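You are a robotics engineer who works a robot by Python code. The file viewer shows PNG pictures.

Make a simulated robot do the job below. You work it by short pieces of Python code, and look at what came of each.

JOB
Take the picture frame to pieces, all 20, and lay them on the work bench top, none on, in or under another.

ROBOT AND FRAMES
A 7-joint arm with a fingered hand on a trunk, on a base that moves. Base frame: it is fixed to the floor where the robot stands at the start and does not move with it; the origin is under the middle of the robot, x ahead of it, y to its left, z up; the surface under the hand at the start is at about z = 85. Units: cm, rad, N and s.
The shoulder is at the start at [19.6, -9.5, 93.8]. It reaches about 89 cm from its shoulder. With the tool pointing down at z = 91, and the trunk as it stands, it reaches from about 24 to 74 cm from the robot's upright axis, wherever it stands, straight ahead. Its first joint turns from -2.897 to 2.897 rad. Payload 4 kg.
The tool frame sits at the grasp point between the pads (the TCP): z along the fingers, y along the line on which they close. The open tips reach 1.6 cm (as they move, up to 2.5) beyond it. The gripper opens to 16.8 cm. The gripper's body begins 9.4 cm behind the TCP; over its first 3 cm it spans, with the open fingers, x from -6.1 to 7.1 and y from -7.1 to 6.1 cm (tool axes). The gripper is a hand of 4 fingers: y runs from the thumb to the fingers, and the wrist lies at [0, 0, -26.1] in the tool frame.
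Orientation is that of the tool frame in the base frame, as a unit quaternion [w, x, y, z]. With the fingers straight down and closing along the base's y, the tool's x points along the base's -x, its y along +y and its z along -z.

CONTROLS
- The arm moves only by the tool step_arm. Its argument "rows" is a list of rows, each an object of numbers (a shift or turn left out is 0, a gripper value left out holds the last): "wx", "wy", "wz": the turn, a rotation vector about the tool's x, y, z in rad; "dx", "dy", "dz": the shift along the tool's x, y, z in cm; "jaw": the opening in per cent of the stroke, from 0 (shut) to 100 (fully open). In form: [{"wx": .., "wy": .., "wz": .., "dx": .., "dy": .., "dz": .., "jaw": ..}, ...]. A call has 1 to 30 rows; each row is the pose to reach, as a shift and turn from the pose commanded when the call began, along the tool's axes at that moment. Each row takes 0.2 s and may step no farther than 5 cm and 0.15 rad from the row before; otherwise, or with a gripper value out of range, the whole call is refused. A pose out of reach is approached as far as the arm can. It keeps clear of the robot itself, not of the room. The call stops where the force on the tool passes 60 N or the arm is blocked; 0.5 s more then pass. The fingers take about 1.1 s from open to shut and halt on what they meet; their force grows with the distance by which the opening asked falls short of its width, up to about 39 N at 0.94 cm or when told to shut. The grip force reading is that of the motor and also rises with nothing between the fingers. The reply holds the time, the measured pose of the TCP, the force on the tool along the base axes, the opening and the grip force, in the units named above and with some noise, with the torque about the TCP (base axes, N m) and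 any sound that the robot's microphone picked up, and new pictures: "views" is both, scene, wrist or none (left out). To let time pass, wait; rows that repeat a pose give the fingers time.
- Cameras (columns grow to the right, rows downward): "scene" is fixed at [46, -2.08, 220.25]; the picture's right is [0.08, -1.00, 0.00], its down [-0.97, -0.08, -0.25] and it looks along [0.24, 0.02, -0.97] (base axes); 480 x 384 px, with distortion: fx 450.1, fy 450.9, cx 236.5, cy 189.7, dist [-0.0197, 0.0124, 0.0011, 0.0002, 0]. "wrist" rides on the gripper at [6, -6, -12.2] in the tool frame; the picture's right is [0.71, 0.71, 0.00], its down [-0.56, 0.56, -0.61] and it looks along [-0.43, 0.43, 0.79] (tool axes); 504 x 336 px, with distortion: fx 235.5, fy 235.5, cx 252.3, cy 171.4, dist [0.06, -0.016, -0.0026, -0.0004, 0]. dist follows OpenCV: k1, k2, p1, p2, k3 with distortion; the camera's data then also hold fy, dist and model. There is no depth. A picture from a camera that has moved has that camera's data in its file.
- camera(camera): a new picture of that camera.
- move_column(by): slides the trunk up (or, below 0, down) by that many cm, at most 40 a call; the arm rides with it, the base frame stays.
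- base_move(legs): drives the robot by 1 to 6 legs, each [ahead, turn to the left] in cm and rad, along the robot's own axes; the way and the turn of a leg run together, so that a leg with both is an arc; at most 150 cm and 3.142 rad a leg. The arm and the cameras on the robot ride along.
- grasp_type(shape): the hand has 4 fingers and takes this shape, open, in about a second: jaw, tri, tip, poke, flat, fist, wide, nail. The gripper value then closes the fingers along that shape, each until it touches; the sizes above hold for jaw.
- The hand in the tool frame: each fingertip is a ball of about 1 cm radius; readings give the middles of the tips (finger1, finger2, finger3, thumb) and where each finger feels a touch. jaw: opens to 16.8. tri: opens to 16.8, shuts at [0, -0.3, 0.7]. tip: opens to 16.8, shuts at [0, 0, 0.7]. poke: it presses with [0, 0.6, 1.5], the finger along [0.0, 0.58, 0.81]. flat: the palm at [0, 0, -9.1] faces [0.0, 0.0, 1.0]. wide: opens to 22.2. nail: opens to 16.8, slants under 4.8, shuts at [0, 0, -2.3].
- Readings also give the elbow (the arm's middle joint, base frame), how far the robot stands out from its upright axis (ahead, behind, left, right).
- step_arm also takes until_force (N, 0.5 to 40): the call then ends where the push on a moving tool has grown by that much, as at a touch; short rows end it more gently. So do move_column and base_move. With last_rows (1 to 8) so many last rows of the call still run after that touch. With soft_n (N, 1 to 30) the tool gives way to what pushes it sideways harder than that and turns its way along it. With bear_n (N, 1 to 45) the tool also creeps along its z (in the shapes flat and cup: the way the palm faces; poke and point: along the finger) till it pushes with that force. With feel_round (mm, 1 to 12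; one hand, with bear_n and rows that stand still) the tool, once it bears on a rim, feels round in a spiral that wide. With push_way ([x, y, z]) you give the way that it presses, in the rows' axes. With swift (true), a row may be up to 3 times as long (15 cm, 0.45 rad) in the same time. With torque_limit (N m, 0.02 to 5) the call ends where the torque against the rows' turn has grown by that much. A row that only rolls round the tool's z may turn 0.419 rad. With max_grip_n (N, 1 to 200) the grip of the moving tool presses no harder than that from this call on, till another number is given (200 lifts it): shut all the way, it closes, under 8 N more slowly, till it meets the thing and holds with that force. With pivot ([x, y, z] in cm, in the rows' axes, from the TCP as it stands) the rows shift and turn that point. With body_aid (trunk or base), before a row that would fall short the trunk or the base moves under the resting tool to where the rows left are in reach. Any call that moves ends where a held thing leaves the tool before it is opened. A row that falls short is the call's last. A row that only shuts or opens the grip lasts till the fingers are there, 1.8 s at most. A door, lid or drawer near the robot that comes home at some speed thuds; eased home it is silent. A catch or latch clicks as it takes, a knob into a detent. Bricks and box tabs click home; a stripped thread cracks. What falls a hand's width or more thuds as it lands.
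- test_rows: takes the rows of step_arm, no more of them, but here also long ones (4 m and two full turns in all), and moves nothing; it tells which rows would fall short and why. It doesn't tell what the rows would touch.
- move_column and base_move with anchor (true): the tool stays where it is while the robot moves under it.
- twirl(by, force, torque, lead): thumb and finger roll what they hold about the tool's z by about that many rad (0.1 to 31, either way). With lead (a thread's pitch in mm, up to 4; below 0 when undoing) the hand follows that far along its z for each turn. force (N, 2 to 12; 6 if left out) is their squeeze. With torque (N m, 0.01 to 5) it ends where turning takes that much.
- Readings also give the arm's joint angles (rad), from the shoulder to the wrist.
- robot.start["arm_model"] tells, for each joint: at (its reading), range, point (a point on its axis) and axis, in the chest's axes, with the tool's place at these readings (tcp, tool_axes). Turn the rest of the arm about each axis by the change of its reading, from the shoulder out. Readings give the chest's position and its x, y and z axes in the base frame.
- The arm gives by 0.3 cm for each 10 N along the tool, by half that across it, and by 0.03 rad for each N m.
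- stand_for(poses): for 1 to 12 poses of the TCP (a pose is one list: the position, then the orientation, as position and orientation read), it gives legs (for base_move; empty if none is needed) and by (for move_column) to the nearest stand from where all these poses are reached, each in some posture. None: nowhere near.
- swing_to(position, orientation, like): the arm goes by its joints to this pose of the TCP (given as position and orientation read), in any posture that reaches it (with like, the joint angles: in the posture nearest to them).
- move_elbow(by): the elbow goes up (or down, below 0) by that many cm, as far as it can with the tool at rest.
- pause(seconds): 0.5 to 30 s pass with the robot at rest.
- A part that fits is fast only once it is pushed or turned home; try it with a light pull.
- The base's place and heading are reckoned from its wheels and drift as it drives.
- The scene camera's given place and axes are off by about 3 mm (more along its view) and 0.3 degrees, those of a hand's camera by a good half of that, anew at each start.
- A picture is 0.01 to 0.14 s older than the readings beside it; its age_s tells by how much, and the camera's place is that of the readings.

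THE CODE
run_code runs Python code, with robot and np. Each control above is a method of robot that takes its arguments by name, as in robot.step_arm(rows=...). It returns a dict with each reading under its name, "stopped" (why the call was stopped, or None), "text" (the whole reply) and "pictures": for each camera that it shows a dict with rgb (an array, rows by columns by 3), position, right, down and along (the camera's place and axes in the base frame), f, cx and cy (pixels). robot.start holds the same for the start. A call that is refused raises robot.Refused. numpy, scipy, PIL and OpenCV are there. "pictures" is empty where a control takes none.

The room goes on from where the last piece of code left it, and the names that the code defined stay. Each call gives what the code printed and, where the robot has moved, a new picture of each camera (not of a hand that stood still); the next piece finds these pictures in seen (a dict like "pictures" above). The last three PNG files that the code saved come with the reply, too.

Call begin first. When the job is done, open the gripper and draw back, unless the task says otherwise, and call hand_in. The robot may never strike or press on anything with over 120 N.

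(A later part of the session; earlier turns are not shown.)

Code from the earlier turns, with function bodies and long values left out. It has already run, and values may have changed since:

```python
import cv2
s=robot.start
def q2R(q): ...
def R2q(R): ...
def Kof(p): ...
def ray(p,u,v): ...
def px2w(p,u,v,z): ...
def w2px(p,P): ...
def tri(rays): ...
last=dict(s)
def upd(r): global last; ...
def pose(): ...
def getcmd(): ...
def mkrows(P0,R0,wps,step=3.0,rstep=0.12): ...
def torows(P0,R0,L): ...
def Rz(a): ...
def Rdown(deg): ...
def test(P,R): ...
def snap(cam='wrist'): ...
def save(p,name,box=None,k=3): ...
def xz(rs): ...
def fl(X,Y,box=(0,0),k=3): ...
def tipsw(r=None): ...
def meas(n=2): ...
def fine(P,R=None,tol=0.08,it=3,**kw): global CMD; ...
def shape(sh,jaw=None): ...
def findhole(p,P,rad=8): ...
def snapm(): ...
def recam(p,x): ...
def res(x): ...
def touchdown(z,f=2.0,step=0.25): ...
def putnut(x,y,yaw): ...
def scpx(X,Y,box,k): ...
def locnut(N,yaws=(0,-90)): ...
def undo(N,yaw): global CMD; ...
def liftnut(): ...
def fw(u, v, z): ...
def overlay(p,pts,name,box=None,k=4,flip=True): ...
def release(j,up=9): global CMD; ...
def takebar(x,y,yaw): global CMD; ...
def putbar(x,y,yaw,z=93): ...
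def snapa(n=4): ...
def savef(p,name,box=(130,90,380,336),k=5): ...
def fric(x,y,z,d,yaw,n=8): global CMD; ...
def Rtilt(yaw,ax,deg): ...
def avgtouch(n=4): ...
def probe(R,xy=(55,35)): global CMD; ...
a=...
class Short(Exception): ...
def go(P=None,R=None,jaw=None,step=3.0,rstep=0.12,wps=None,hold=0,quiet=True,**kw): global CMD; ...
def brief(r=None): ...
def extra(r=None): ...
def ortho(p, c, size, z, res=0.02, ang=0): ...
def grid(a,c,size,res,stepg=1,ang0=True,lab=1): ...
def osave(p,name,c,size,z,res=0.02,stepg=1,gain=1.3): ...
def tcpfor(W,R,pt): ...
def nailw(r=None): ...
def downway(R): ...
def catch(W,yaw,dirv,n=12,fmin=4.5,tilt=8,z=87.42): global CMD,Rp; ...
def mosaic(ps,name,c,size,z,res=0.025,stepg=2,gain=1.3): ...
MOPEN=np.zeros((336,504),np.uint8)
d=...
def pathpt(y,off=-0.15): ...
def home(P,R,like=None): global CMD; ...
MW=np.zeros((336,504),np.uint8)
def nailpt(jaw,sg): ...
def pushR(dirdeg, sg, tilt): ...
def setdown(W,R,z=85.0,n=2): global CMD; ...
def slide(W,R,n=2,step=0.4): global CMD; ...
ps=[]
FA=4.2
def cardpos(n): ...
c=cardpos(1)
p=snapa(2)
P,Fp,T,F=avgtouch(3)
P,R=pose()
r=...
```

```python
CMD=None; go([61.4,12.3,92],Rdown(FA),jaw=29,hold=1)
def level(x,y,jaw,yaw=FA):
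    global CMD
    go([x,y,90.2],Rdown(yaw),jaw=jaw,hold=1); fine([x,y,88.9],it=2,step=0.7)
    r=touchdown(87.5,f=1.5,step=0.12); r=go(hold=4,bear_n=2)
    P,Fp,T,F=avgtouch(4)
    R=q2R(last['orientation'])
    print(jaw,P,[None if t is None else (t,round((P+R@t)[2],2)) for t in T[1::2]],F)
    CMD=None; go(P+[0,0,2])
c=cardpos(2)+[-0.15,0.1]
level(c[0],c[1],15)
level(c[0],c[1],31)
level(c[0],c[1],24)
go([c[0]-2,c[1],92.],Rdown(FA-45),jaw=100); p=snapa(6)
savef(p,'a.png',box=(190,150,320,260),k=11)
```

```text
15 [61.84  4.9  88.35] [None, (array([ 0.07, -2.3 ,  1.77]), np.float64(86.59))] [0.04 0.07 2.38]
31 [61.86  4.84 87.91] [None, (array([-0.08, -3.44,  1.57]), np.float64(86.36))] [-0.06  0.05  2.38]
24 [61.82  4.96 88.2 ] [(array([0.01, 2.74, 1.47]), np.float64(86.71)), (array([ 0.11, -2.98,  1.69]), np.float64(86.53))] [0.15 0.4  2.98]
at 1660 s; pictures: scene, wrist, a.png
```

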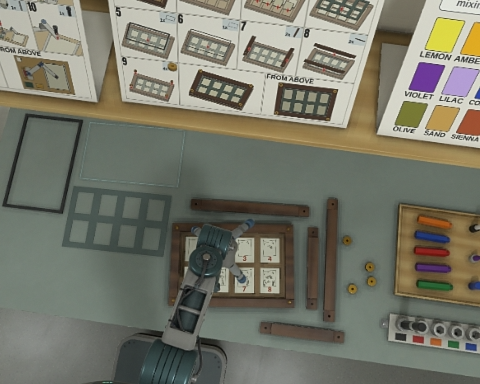

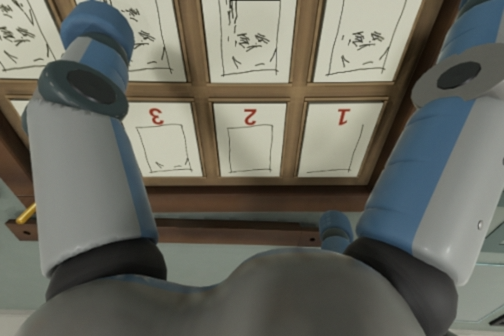

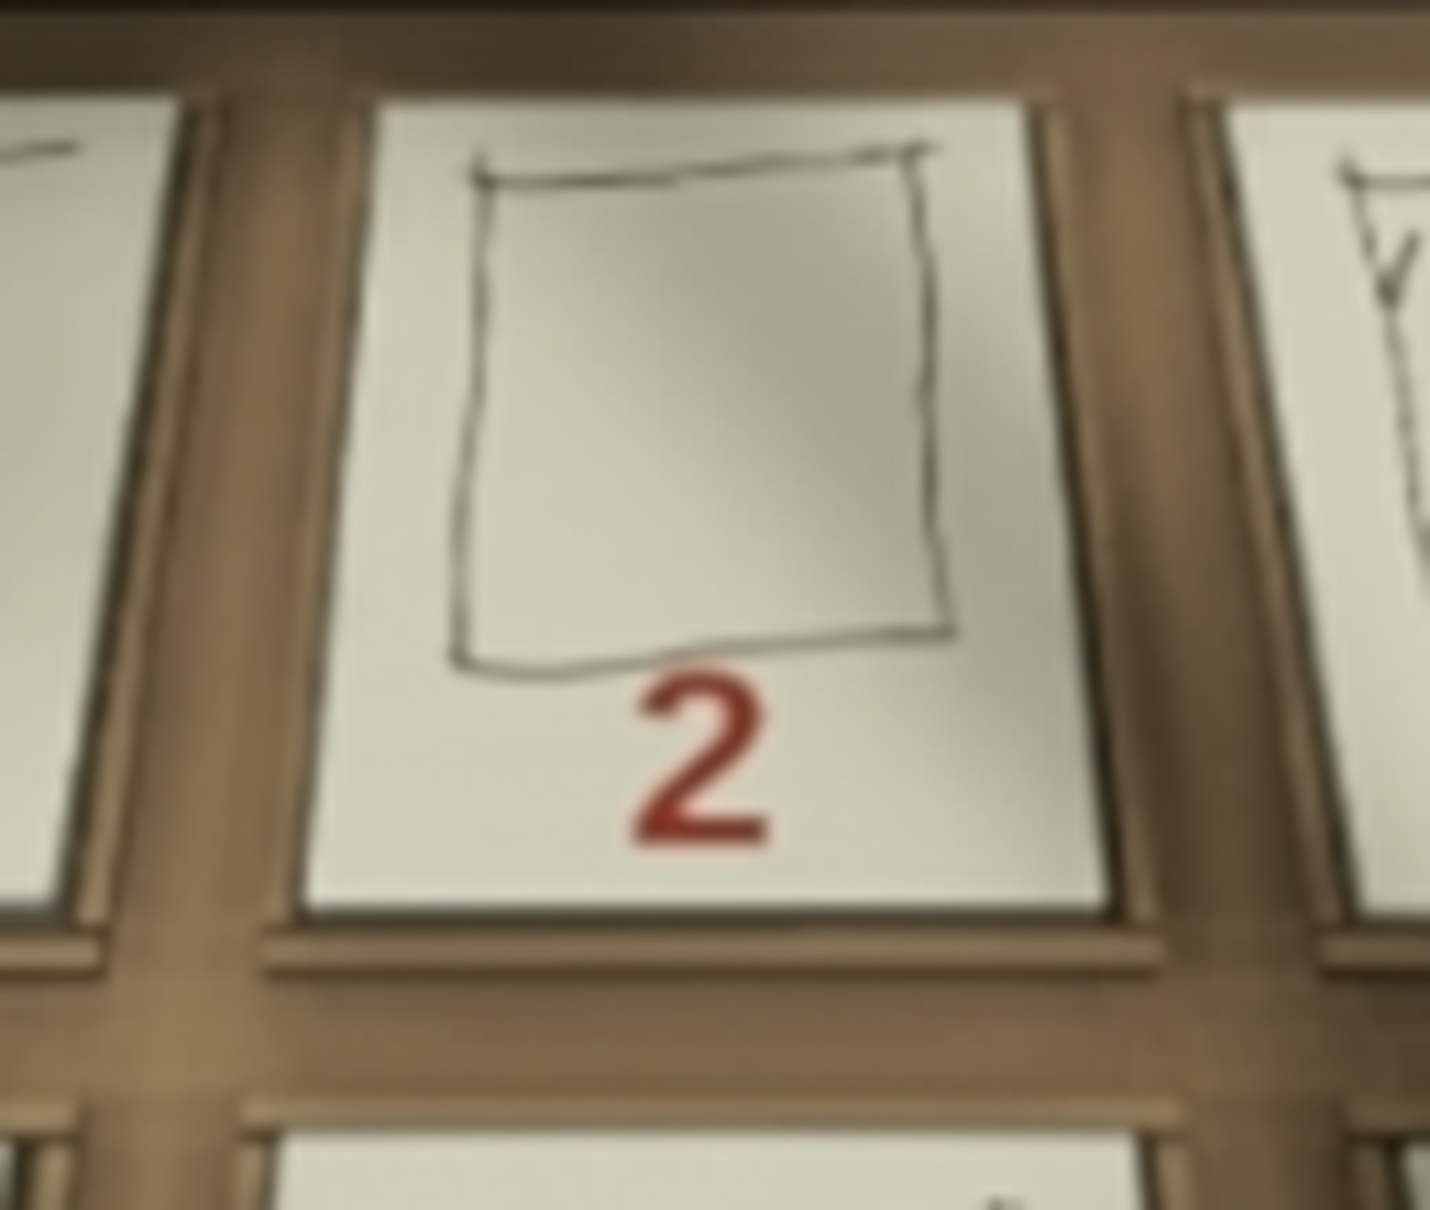

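```python
def findcard(p,c,z=86.56,ang=None):
    ang=FA if ang is None else ang
    res=0.02; S=(10,8.4)
    a=ortho(p,c,S,z,res,ang=ang).astype(float)
    g=a[...,1]; nx,ny=g.shape
    def edge(prof,pos,sign):
        d=np.gradient(cv2.GaussianBlur(prof[:,None],(1,0),sigmaX=0.1,sigmaY=2)[:,0])*sign
        i0=int(pos); w=30; seg=d[i0-w:i0+w]; i=np.argmax(seg); lo,hi=max(i-6,0),min(i+7,len(seg))
        ww=np.clip(seg[lo:hi],0,None); return i0-w+(ww*np.arange(lo,hi)).sum()/ww.sum()+.5
    rows=slice(int(nx/2+2.2/res),int(nx/2+3.0/res))
    pr=g[rows].mean(0); L=edge(pr,ny/2-2.85/res,1); Rr=edge(pr,ny/2+2.85/res,-1)
    cols=slice(int(ny/2-2.3/res),int(ny/2-1.3/res))
    pc=g[:,cols].mean(1); Fa=edge(pc,nx/2-3.65/res,1); Ne=edge(pc,nx/2+3.65/res,-1)
    v=S[1]/2-(L+Rr)/2*res; u=S[0]/2-(Fa+Ne)/2*res
    ca,sa=np.cos(np.radians(ang)),np.sin(np.radians(ang))
    return np.array(c)+[ca*u-sa*v,sa*u+ca*v],((Rr-L)*res,(Ne-Fa)*res)
def gripcard(n,jaw=24.5):
    global CMD
    c=cardpos(n)+[-0.15,0.12]
    go([c[0],c[1],92],Rdown(FA),jaw=jaw,hold=1)
    fine([c[0],c[1],89.5],it=1,step=1)
    p=snapm(); c2,sz=findcard(p,c); print('card',n,c,c2,np.round(sz,2))
    if abs(sz[0]-5.7)<0.25 and abs(sz[1]-7.3)<0.3 and np.linalg.norm(c2-c)<0.6: c=c2
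    fine([c[0],c[1],88.75],it=3,step=0.5,tol=0.06)
    r=touchdown(87.8,f=1.2,step=0.1); r=go(hold=3,bear_n=1.5); print(r['position'],extra())
    r=go(jaw=0,hold=3,max_grip_n=8,bear_n=1.5); print(r['position'],r['gripper_width'],r['grasp_force'],extra(),r['fingertips'])
    return r
r=gripcard(2)
```

```text
card 2 [61.75  4.87] [61.76  4.95] [5.62 7.22]
[61.53, 4.89, 88.14] {'mean force': [0.17, 0.06, 1.26], 'touch': [None, None, None, [0.26, -3.09, 1.67]]}
[61.52, 4.93, 88.17] 3.66 7.7 {'mean force': [0.03, -0.35, 2.22], 'touch': [None, [-0.48, 2.66, 1.72], None, [0.06, -2.87, 1.75]]} [[11.18, 0.02, -0.26], [0.0, 2.72, 0.72], [-11.18, -0.01, -0.31], [0.02, -2.76, 0.58]]
at 1676 s; pictures: scene, wrist
```

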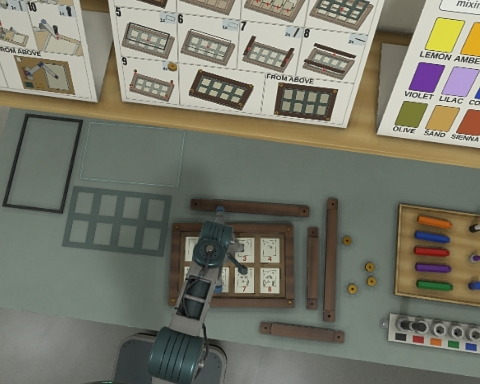

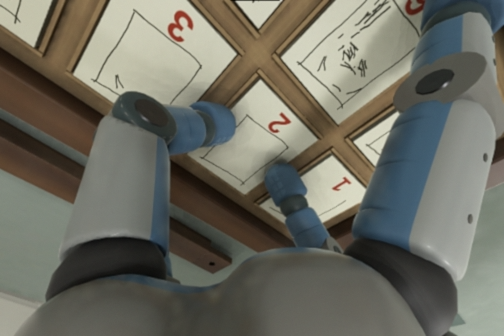

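```python
def liftcard():
    global CMD
    P,R=pose(); CMD=(P,R)
    for dz,st in ((0.7,0.15),(4.8,0.5)):
        r=go(P+[0,0,dz],R,step=st,hold=1); print(r['gripper_width'],r['grasp_force'],r['position'],extra())
        if r['stopped'] or not 3.2<r['gripper_width']<3.95: return False
    return True
print(liftcard())
```

```text
3.6 8.0 [61.52, 4.78, 88.69] {'touch': [None, [-0.4, 2.75, 1.74], None, [0.07, -2.8, 1.66]]}
3.6 7.8 [61.43, 4.88, 92.87] {'touch': [None, [-0.35, 2.79, 1.85], None, [0.08, -2.83, 1.67]]}
True
at 1680 s; pictures: scene, wrist
```

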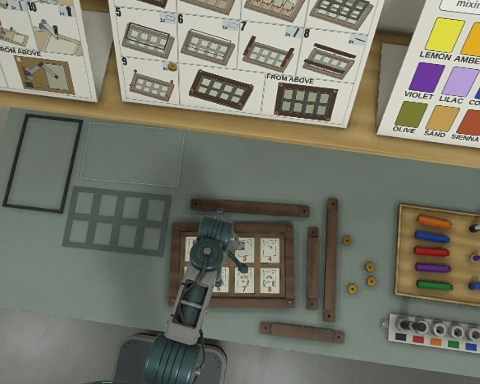

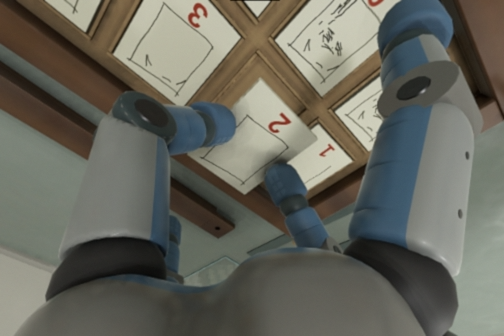

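```python
SLOT={1:(61.3,67.5),2:(61,59),3:(49.6,66.2),4:(49.3,58),5:(49,49.8),6:(48.7,41.6),7:(48.4,33.4),8:(48.1,25.2)}
def putcard(n):
    global CMD
    x,y=SLOT[n]
    r=go([x,y,93],Rdown(-2),step=1.8,rstep=0.05); assert not r['stopped']
    fine([x,y,88],it=1,step=1)
    r=touchdown(86.55,f=1.5,step=0.12); print('put',r['position'],r['gripper_width'],extra())
    release(27,up=6.5)
putcard(2)
```

```text
put [61.16, 59.16, 87.05] 3.59 {'touch': [None, [-0.11, 2.66, 1.67], None, [0.01, -2.84, 1.71]]}
t 1696.3 pos [61.08, 59.14, 93.7] q [-0.001, 0.016, 1.0, -0.001] F [0.7, 0.3, -0.1] w 4.66 g 0.0 stop
at 1696 s; pictures: scene, wrist
```

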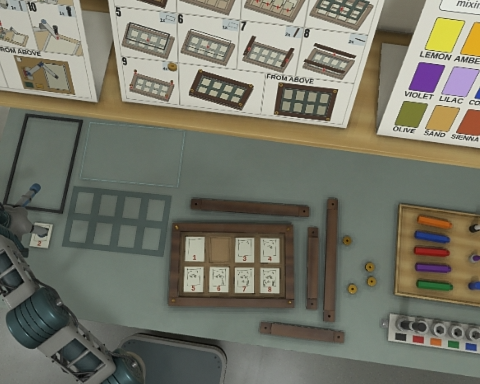

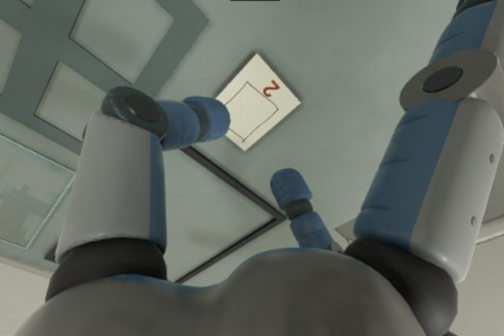

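```python
def docard(n):
    global CMD
    c=cardpos(n)
    go([57,25,95],Rdown(FA)); go([c[0],c[1],94],Rdown(FA))
    r=gripcard(n)
    k=0
    while r['gripper_width']>3.9 and k<3:
        P,R=pose(); CMD=(P,R); r=go(P+[0,0,0.06],R,hold=4); print('ease',r['position'],r['gripper_width'],extra()); k+=1
    if not 3.35<r['gripper_width']<3.9: print('BAD GRIP'); return False
    if not liftcard(): print('LOST'); return False
    putcard(n); return True
for n in (1,3):
    if not docard(n): break
print(last['joint angles'],last['trunk travel left (down, up)'])
```

```text
card 1 [61.25 12.24] [61.34 12.2 ] [5.59 7.21]
[61.29, 12.19, 88.2] {'mean force': [0.15, 0.61, 1.73], 'touch': [None, None, None, [-0.02, -3.02, 1.6]]}
[61.31, 12.28, 88.24] 3.3 8.4 {'mean force': [-0.02, -0.23, 1.33], 'touch': [None, [0.0, 2.68, 1.8], None, [-0.06, -2.95, 1.82]]} [[10.82, -0.02, -0.07], [0.01, 2.57, 0.73], [-10.84, 0.01, -0.16], [0.04, -2.87, 0.76]]
BAD GRIP
[0.656, -0.698, 0.391, 1.77, 0.005, 0.979, -1.67] [-52.8, 6.2]
at 1715 s; pictures: scene, wrist
```

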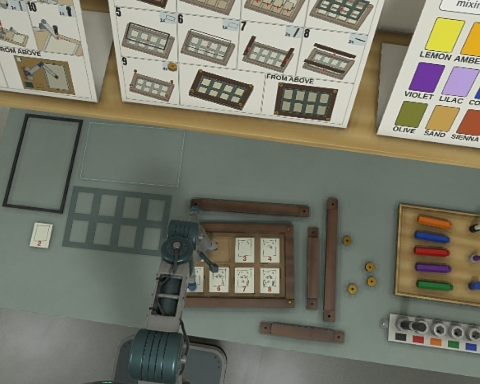

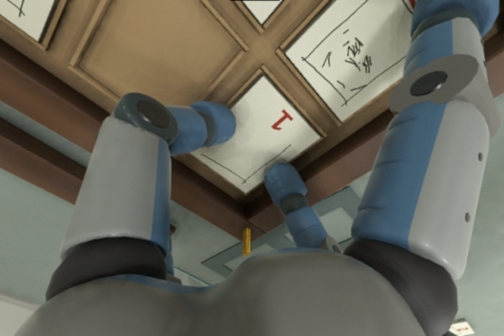

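```python
def span(r=None):
    r=r or last; f=r['fingertips']; return f[1][1]-f[3][1]
def liftcard():
    global CMD
    P,R=pose(); CMD=(P,R)
    for dz,st in ((0.7,0.15),(4.8,0.5)):
        r=go(P+[0,0,dz],R,step=st,hold=1); print(round(span(),2),r['grasp_force'],r['position'],extra())
        if r['stopped'] or not 5.2<span()<5.8: return False
    return True
def docard(n):
    global CMD
    c=cardpos(n)
    go([57,25,95],Rdown(FA)); go([c[0],c[1],94],Rdown(FA))
    r=gripcard(n)
    k=0
    while span()>5.75 and k<3:
        P,R=pose(); CMD=(P,R); r=go(P+[0,0,0.06],R,hold=4); print('ease',r['position'],span(),extra()); k+=1
    if not 5.2<span()<5.75: print('BAD GRIP'); return False
    if not liftcard(): print('LOST'); return False
    putcard(n); return True
if liftcard():
    putcard(1); docard(3)
print(last['joint angles'],last['trunk travel left (down, up)'])
```

```text
5.62 7.9 [61.23, 12.37, 88.87] {'touch': [None, [-0.03, 2.77, 1.79], None, [-0.02, -2.78, 1.72]]}
5.62 8.3 [61.33, 12.27, 92.79] {'touch': [None, [0.05, 2.67, 1.73], None, [0.02, -2.75, 1.81]]}
put [61.31, 67.49, 87.08] 3.27 {'touch': [None, [0.03, 2.71, 1.82], None, [0.04, -2.8, 1.82]]}
t 1734.9 pos [61.27, 67.54, 93.8] q [0.001, 0.019, 1.0, 0.0] F [0.8, -0.1, -0.3] w 4.47 g 0.0 stop 
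card 3 [62.24 -2.49] [62.08 -2.48] [5.57 7.14]
[62.12, -2.62, 88.22] {'mean force': [-0.15, 0.13, 1.27], 'touch': [None, None, None, [0.12, -2.94, 1.66]]}
[62.03, -2.53, 88.16] 3.56 7.4 {'mean force': [0.3, -0.95, 2.41], 'touch': [None, [0.28, 2.79, 1.7], None, [-0.05, -2.73, 1.68]]} [[11.02, -0.01, -0.28], [0.01, 2.73, 0.58], [-11.14, -0.03, -0.35], [0.0, -2.73, 0.7]]
5.46 7.8 [62.1, -2.66, 88.86] {'touch': [None, [0.3, 2.84, 1.7], None, [0.09, -2.77, 1.71]]}
5.46 8.3 [62.07, -2.63, 92.96] {'touch': [None, [0.16, 2.82, 1.63], None, [0.06, -2.84, 1.7]]}
put [49.44, 66.39, 87.12] 3.57 {'touch': [None, [0.18, 2.78, 1.78], None, [0.01, -2.79, 1.73]]}
t 1776.1 pos [49.52, 66.25, 93.57] q [0.0, 0.018, 1.0, 0.001] F [-0.1, 0.1, 0.1] w 4.5 g 0.0 stop 
[-0.351, -0.714, 0.513, 1.381, -0.003, 1.248, -0.534] [-52.5, 6.5]
at 1776 s; pictures: scene, wrist
```

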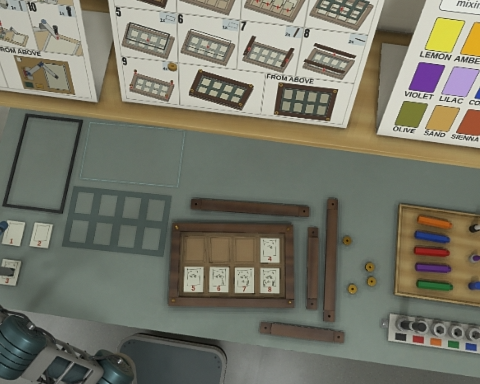

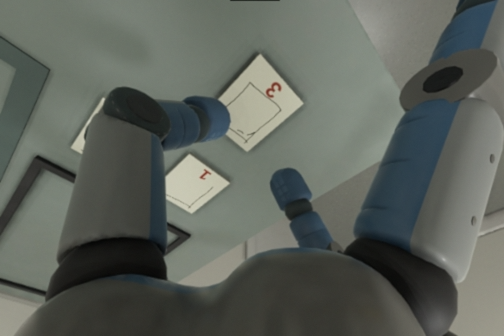

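```python
for n in (4,5):
    if not docard(n): break
print(last['joint angles'],last['trunk travel left (down, up)'])
```

```text
card 4 [62.74 -9.86] [62.77 -9.96] [5.57 7.16]
[62.65, -10.06, 88.21] {'mean force': [0.03, -0.88, 1.28], 'touch': [None, None, None, [-0.5, -3.08, 1.7]]}
[62.66, -10.02, 88.17] 3.86 8.5 {'mean force': [0.05, 0.4, 1.22], 'touch': [None, [0.08, 2.69, 1.65], None, [-0.35, -2.9, 1.7]]} [[10.62, -0.03, 0.22], [-0.04, 2.64, 0.53], [-10.63, -0.05, 0.19], [-0.05, -2.92, 0.64]]
5.56 7.7 [62.64, -9.97, 88.8] {'touch': [None, [0.09, 2.8, 1.83], None, [-0.29, -2.86, 1.71]]}
5.56 8.2 [62.81, -9.91, 92.89] {'touch': [None, [0.1, 2.71, 1.75], None, [-0.29, -2.87, 1.72]]}
put [49.36, 58.08, 87.07] 3.9 {'touch': [None, [0.03, 2.71, 1.69], None, [-0.08, -2.88, 1.72]]}
t 1819.8 pos [49.09, 57.96, 93.49] q [-0.001, 0.019, 1.0, -0.001] F [-0.3, -0.4, 0.2] w 4.47 g 0.0 stop 
card 5 [52.35 11.6 ] [52.43 11.52] [5.6  7.19]
[52.57, 11.62, 88.07] {'mean force': [0.09, 0.3, 1.44], 'touch': [None, [-0.09, 2.89, 1.63], None, [0.19, -2.87, 1.62]]}
[52.57, 11.62, 88.09] 4.05 8.5 {'mean force': [0.5, 0.75, 1.86], 'touch': [None, [-0.09, 2.92, 1.71], None, [0.13, -2.86, 1.72]]} [[11.0, -0.02, -0.14], [-0.06, 2.86, 0.63], [-9.83, -0.03, 0.41], [0.04, -2.79, 0.55]]
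5.49 7.8 [52.54, 11.5, 88.9] {'touch': [None, [-0.04, 2.77, 1.79], None, [0.16, -2.83, 1.64]]}
5.49 7.8 [52.55, 11.56, 92.92] {'touch': [None, [-0.05, 2.84, 1.72], None, [0.24, -2.82, 1.68]]}
put [49.06, 50.04, 86.98] 3.97 {'touch': [None, [-0.01, 2.8, 1.57], None, [0.09, -2.78, 1.62]]}
t 1852.5 pos [49.1, 49.69, 93.43] q [0.003, 0.018, 1.0, 0.0] F [0.0, -0.1, 0.2] w 4.62 g 0.1 stop 
[-0.187, -0.681, 0.084, 1.981, 0.01, 1.073, -0.74] [-52.5, 6.5]
at 1852 s; pictures: scene, wrist
```

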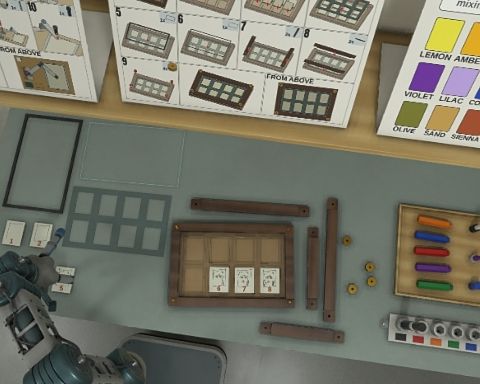

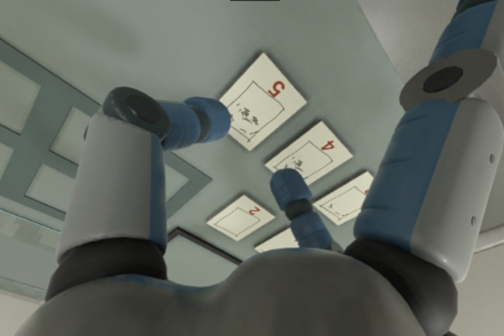

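```python
def putcard(n):
    global CMD
    x,y=SLOT[n]
    r=go([x,y,93],Rdown(-2),step=1.8,rstep=0.05); assert not r['stopped']
    fine([x,y,88],it=1,step=1); f=last['fingertips']; print('spare',f[0],f[2])
    assert f[0][0]>8.5 and f[2][0]<-8.5
    r=touchdown(86.55,f=1.5,step=0.12); print('put',r['position'],r['fingertips'],extra())
    release(27,up=6.5)
for n in (6,7,8):
    if not docard(n): break
print(last['joint angles'],last['trunk travel left (down, up)'])
```

```text
card 6 [52.89  4.24] [53.16  4.25] [5.61 7.24]
[52.99, 4.4, 88.17] {'mean force': [0.08, -0.36, 1.8]}
[53.0, 4.35, 88.19] 3.69 8.2 {'mean force': [0.16, -0.95, 0.75], 'touch': [None, [-0.54, 2.75, 1.66], None, [0.15, -2.87, 1.71]]} [[10.47, 0.01, 0.19], [0.01, 2.63, 0.62], [-10.48, 0.04, 0.15], [0.03, -2.8, 0.71]]
5.43 8.1 [53.06, 4.37, 88.81] {'touch': [None, [-0.24, 2.68, 1.72], None, [-0.05, -2.96, 1.75]]}
5.43 7.9 [52.99, 4.29, 92.86] {'touch': [None, [-0.19, 2.75, 1.76], None, [0.0, -2.89, 1.7]]}
spare [10.14, 0.01, 0.44] [-9.73, -0.1, 0.51]
put [48.72, 41.84, 87.07] [[10.14, 0.01, 0.44], [0.01, 2.63, 0.62], [-9.73, -0.1, 0.51], [-0.11, -2.78, 0.64]] {'touch': [None, [0.02, 2.65, 1.67], None, [0.02, -2.88, 1.7]]}
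t 1888.3 pos [48.64, 41.77, 93.39] q [0.0, 0.018, 1.0, 0.0] F [-0.1, -0.1, -0.7] w 4.54 g 0.1 stop 
card 7 [53.42 -3.12] [53.5  -3.15] [5.56 7.15]
[53.51, -3.05, 88.21] {'mean force': [-0.29, -0.11, 2.01], 'touch': [None, None, None, [-0.04, -2.94, 1.73]]}
[53.47, -3.15, 88.26] 3.32 8.7 {'mean force': [0.22, -2.34, 1.64], 'touch': [None, [-0.01, 2.72, 1.78], None, [0.02, -2.77, 1.79]]} [[9.89, -0.01, 0.43], [-0.02, 2.54, 0.66], [-10.37, -0.04, 0.2], [0.06, -2.79, 0.68]]
5.39 8.6 [53.63, -3.15, 88.85] {'touch': [None, [-0.03, 2.87, 1.74], None, [0.0, -2.79, 1.83]]}
5.39 8.1 [53.42, -3.01, 93.16] {'touch': [None, [-0.03, 2.78, 1.72], None, [0.02, -2.82, 1.75]]}
spare [9.84, 0.03, 0.55] [-9.87, 0.01, 0.58]
put [48.33, 33.38, 87.18] [[9.84, 0.03, 0.55], [-0.03, 2.73, 0.63], [-9.87, 0.01, 0.58], [-0.03, -2.66, 0.69]] {'touch': [None, [0.06, 2.84, 1.75], None, [-0.07, -2.8, 1.82]]}
t 1924.8 pos [48.38, 33.4, 93.74] q [-0.001, 0.02, 1.0, -0.001] F [0.3, 0.1, 0.8] w 4.62 g 0.1 stop 
card 8 [ 53.96 -10.48] [ 54.11 -10.5 ] [5.58 7.19]
[54.13, -10.47, 88.19] {'mean force': [-0.38, -0.24, 1.26], 'touch': [None, None, None, [-0.01, -2.94, 1.61]]}
[54.13, -10.55, 88.22] 3.48 7.6 {'mean force': [0.44, -2.32, 2.13], 'touch': [None, [-0.11, 2.64, 1.67], None, [0.08, -2.75, 1.67]]} [[10.49, -0.01, 0.08], [0.06, 2.78, 0.66], [-10.53, 0.02, 0.2], [-0.03, -2.8, 0.72]]
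5.5 8.0 [54.21, -10.49, 88.87] {'touch': [None, [-0.15, 2.69, 1.83], None, [0.09, -2.79, 1.64]]}
5.5 8.4 [54.32, -10.42, 92.91] {'touch': [None, [-0.08, 2.79, 1.82], None, [0.08, -2.85, 1.65]]}
spare [9.76, 0.0, 0.58] [-10.53, 0.02, 0.2]
put [48.29, 25.5, 87.18] [[9.76, 0.0, 0.58], [0.06, 2.78, 0.66], [-10.53, 0.02, 0.2], [0.0, -2.72, 0.66]] {'touch': [None, [-0.03, 2.79, 1.8], None, [0.14, -2.77, 1.65]]}
t 1960.2 pos [48.05, 25.36, 93.68] q [0.003, 0.019, 1.0, 0.002] F [0.3, -0.9, 0.4] w 4.6 g 0.2 stop 
[0.202, -0.503, -0.284, 2.354, -0.003, 1.065, -1.293] [-52.5, 6.5]
at 1960 s; pictures: scene, wrist
```

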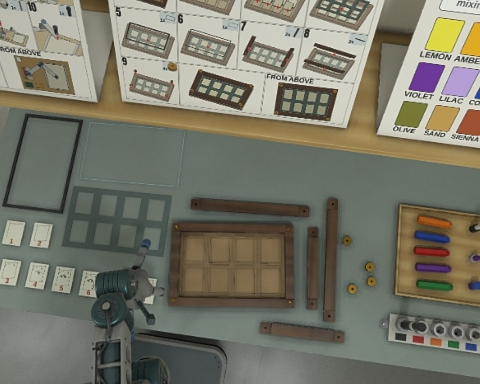

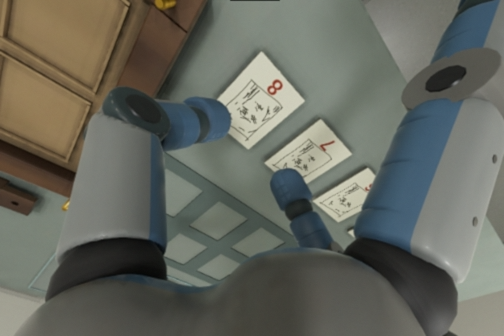

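```python
go([48,28,100],Rdown(-45),jaw=100)
ps=[]
for x,y in [(46,64),(47,46),(47,28),(47,10),(45,-8),(42,-24),(60,-22),(64,-4),(66,14),(66,32),(64,48),(60,62)]:
    go([x,y,101],Rdown(-45)); ps.append((snapm(),MW))
mosaic(ps,'a.png',(68,17),(72,128),85.3,res=0.07,stepg=5,gain=1.15)
go([45,45,104],Rdown(-20)); go([24,58,110],Rdown(10)); brief()
a=np.mean([snap('scene')['rgb'].astype(float) for i in range(4)],0).astype(np.uint8)
save(a,'b.png',box=(0,95,480,384),k=3.6)
d=np.abs(a.astype(float)-s['pictures']['scene']['rgb']).max(2)
save(np.clip(d*4,0,255).astype(np.uint8),'c.png',k=2.5)
```

```text
t 1981.6 pos [58.02, -22.13, 100.97] q [0.001, 0.383, 0.924, -0.002] F [0.2, -0.5, 0.7] w 16.8 g 0.0 stop 
Traceback (most recent call last):
  File "code105", line 5, in <module>
    go([x,y,101],Rdown(-45)); ps.append((snapm(),MW))
    ~~^^^^^^^^^^^^^^^^^^^^^^
  File "code58", line 16, in go
    CMD=None; brief(); raise Short(r[sh[0]])
                       ^^^^^^^^^^^^^^^^^^^^^
Short: row 7 (row 7: the arm can't take that pose from this posture; short by 1.8 cm and 0.0 rad)
at 1982 s; pictures: scene, wrist
```

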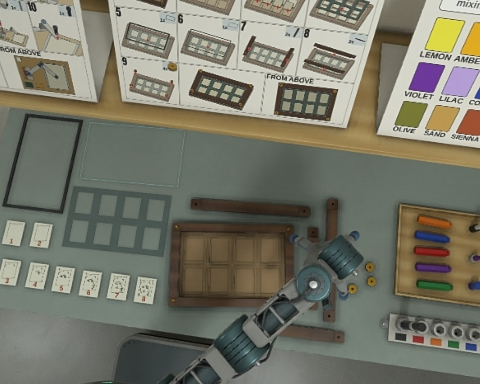

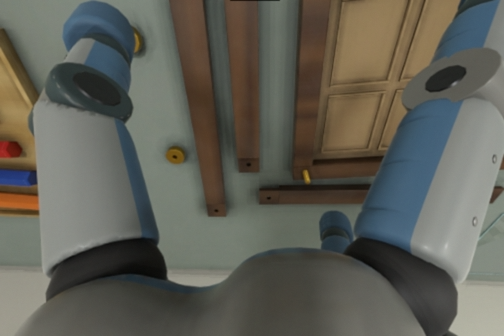

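```python
ps.append((snapm(),MW))
for x,y in [(62,-3),(65,14),(65,32),(63,48),(57,61)]:
    go([x,y,100.5],Rdown(-45)); ps.append((snapm(),MW))
mosaic(ps,'a.png',(68,17),(72,128),85.3,res=0.07,stepg=5,gain=1.15)
go([45,50,104],Rdown(-20)); go([22,62,110],Rdown(10)); brief()
a=np.mean([snap('scene')['rgb'].astype(float) for i in range(4)],0).astype(np.uint8)
save(a,'b.png',box=(0,95,480,384),k=3.6)
d=np.abs(a.astype(float)-s['pictures']['scene']['rgb']).max(2)
save(np.clip(d*4,0,255).astype(np.uint8),'c.png',k=2.5)
```

```text
DEV [ 0.77 -0.37 -0.36] F [-0.1, 0.2, -0.3]
t 1999.2 pos [29.66, 58.42, 108.02] q [-0.002, -0.007, 1.0, -0.002] F [0.0, 0.5, 0.7] w 16.8 g 0.0 stop 
Traceback (most recent call last):
  File "code106", line 6, in <module>
    go([45,50,104],Rdown(-20)); go([22,62,110],Rdown(10)); brief()
                                ~~^^^^^^^^^^^^^^^^^^^^^^^
  File "code58", line 16, in go
    CMD=None; brief(); raise Short(r[sh[0]])
                       ^^^^^^^^^^^^^^^^^^^^^
Short: row 7 (row 7: the arm would meet the robot's body; short by 2.1 cm and 0.035 rad)
at 1999 s; pictures: scene, wrist, a.png
```

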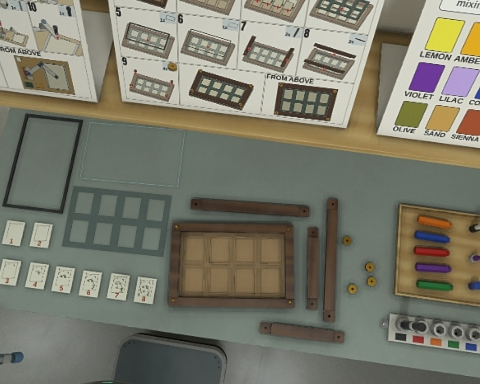

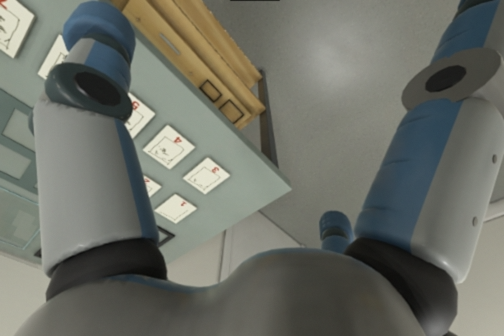

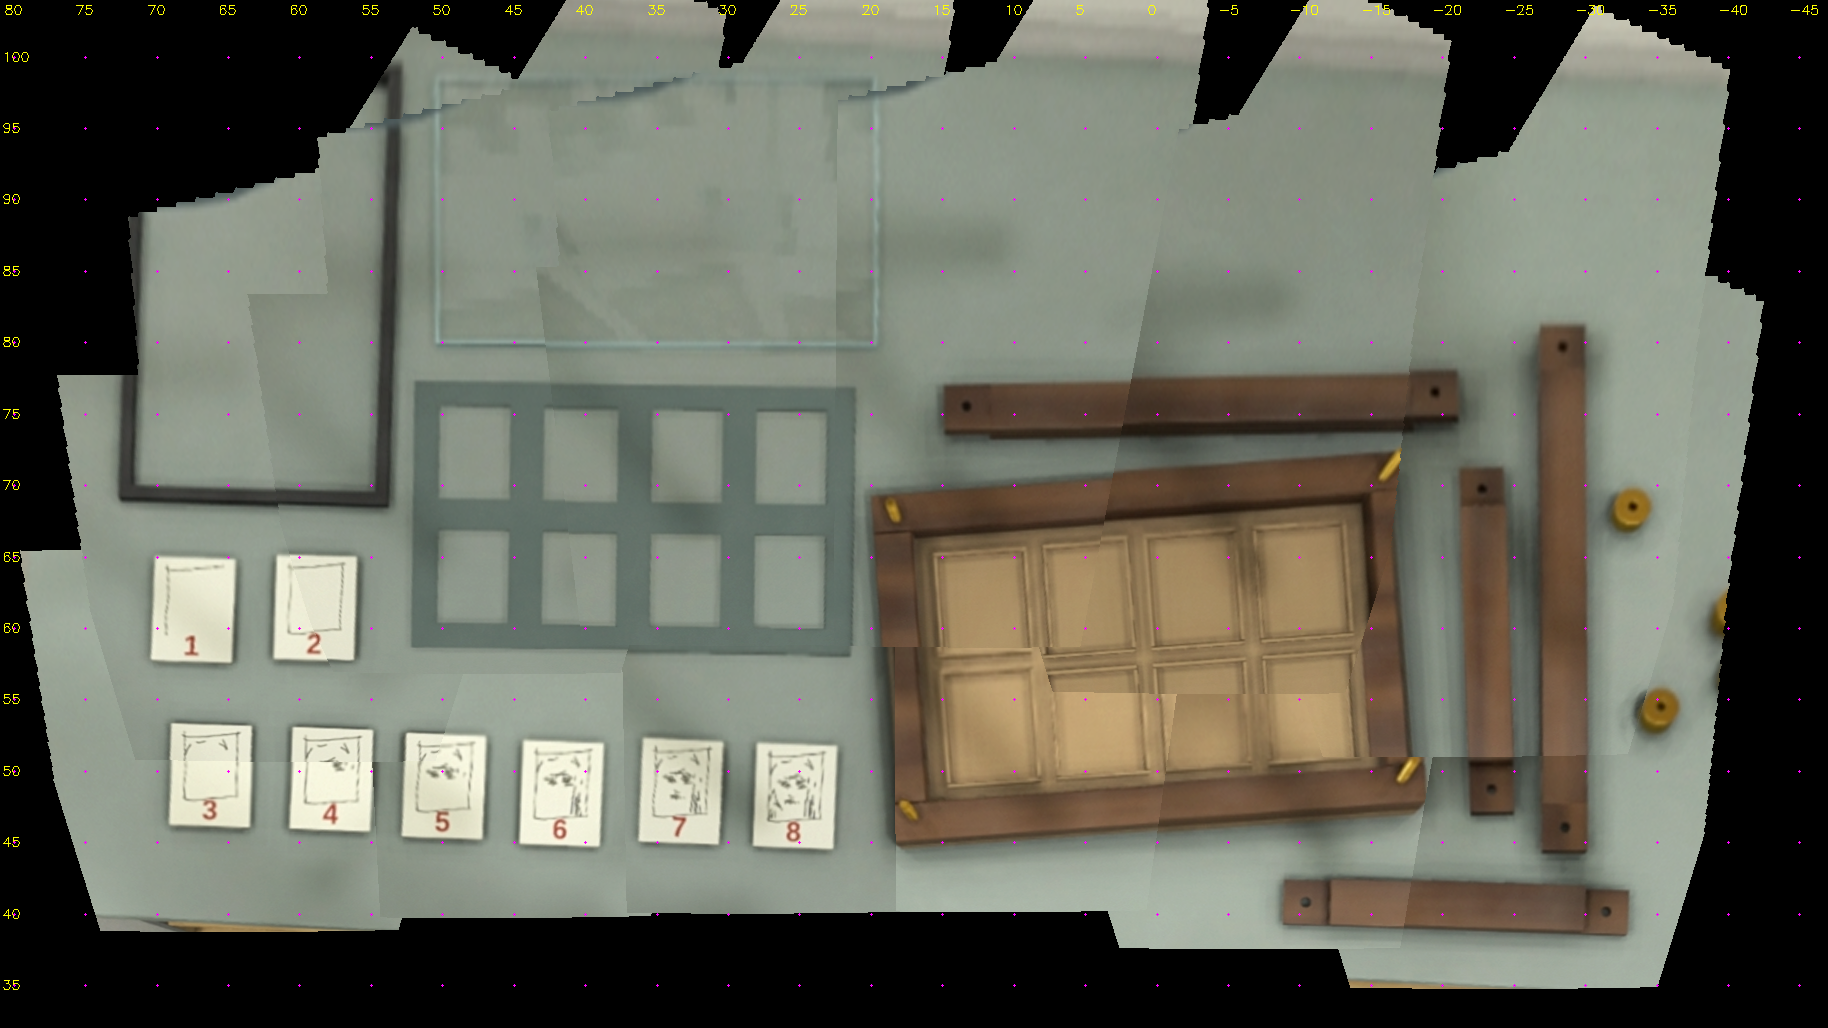

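```python
print(last['joint angles'])
home([28,62,110],Rdown(0)); upd(robot.pause(seconds=3)); brief(); print(extra())
a=np.mean([snap('scene')['rgb'].astype(float) for i in range(4)],0).astype(np.uint8)
save(a,'b.png',box=(0,95,480,384),k=3.6)
d=np.abs(a.astype(float)-s['pictures']['scene']['rgb']).max(2)
save(np.clip(d*4,0,255).astype(np.uint8),'c.png',k=2.5)
```

```text
[-1.719, 1.136, -0.12, 1.691, -0.695, 1.576, -0.372]
home [27.97, 61.98, 109.97] [-0.74, -0.695, -0.148, 1.655, -0.031, 1.639, -0.173] [-52.5, 6.5] None
t 2005.5 pos [28.0, 61.98, 109.97] q [0.001, -0.002, 1.0, -0.003] F [-0.2, 1.3, -0.3] w 16.8 g 0.0 stop 
{'mean force': [-0.09, 0.05, -0.04]}
at 2005 s; pictures: scene, wrist, b.png, c.png
```

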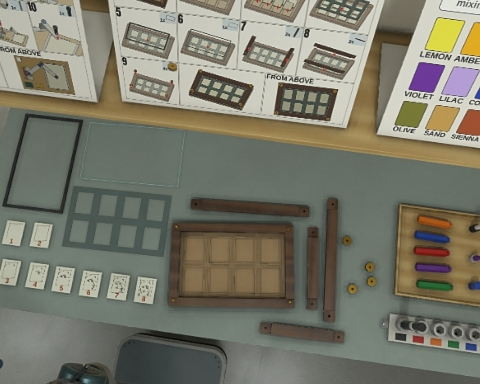

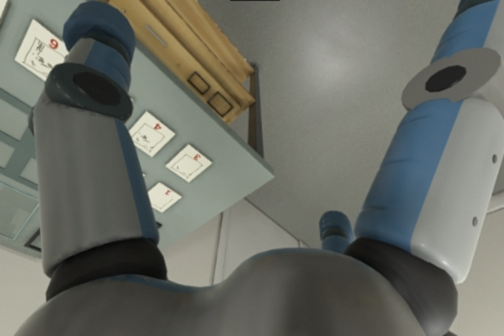

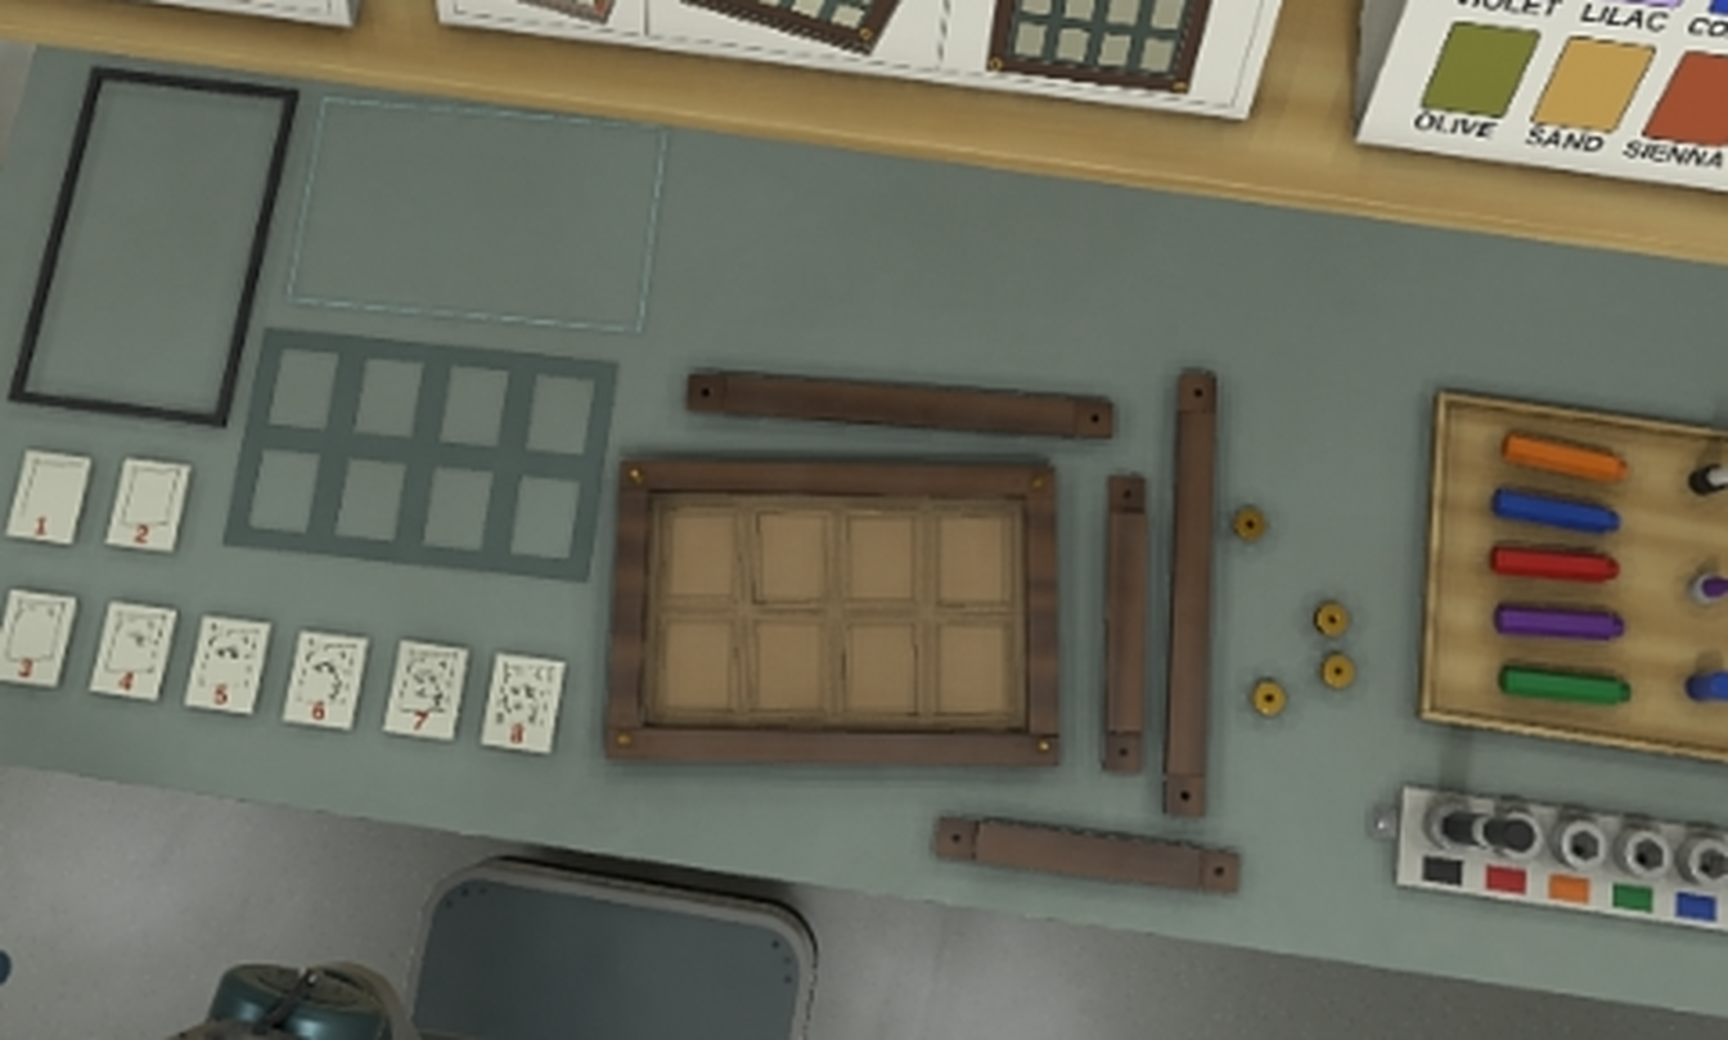

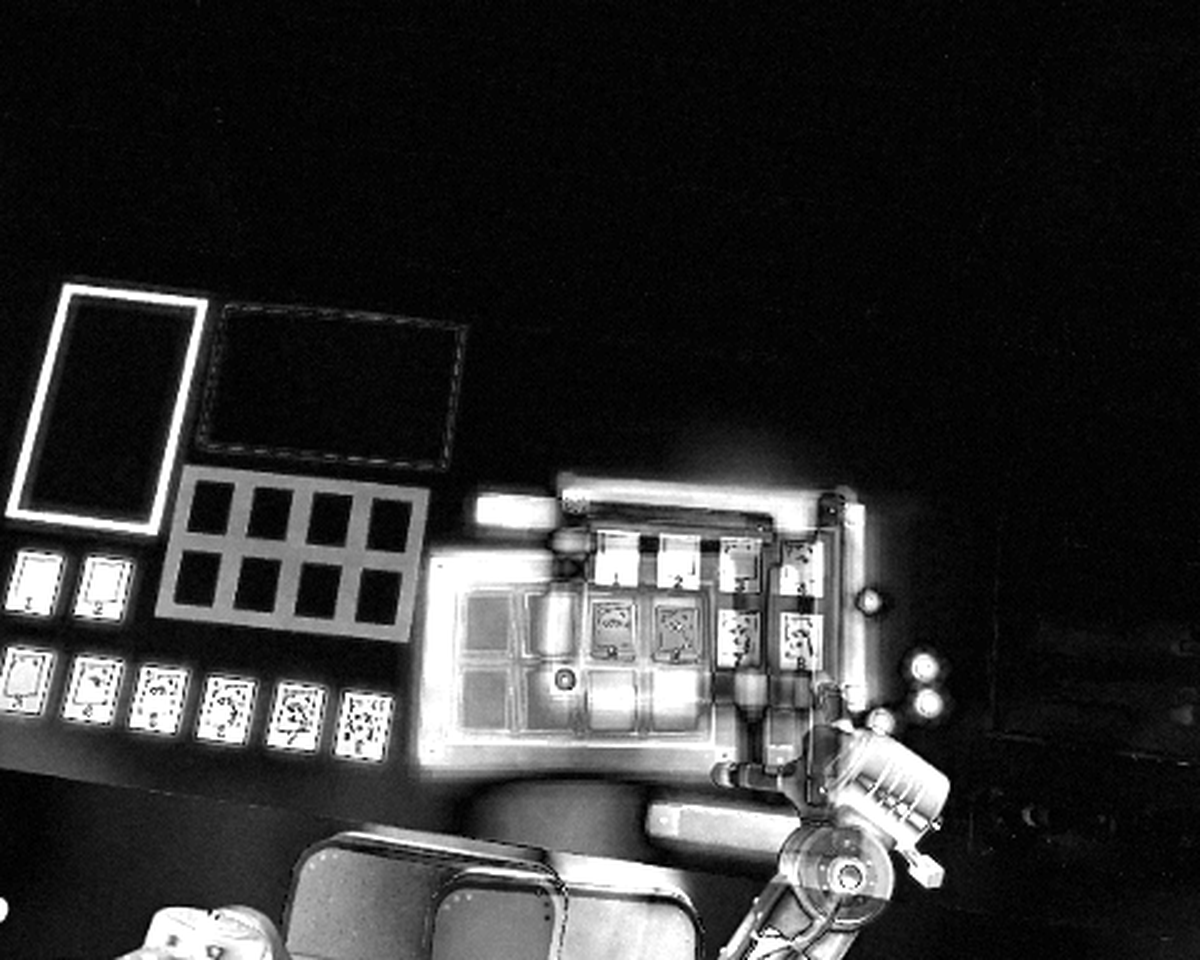

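Request:
hand_in()

```text
Handed in.
```

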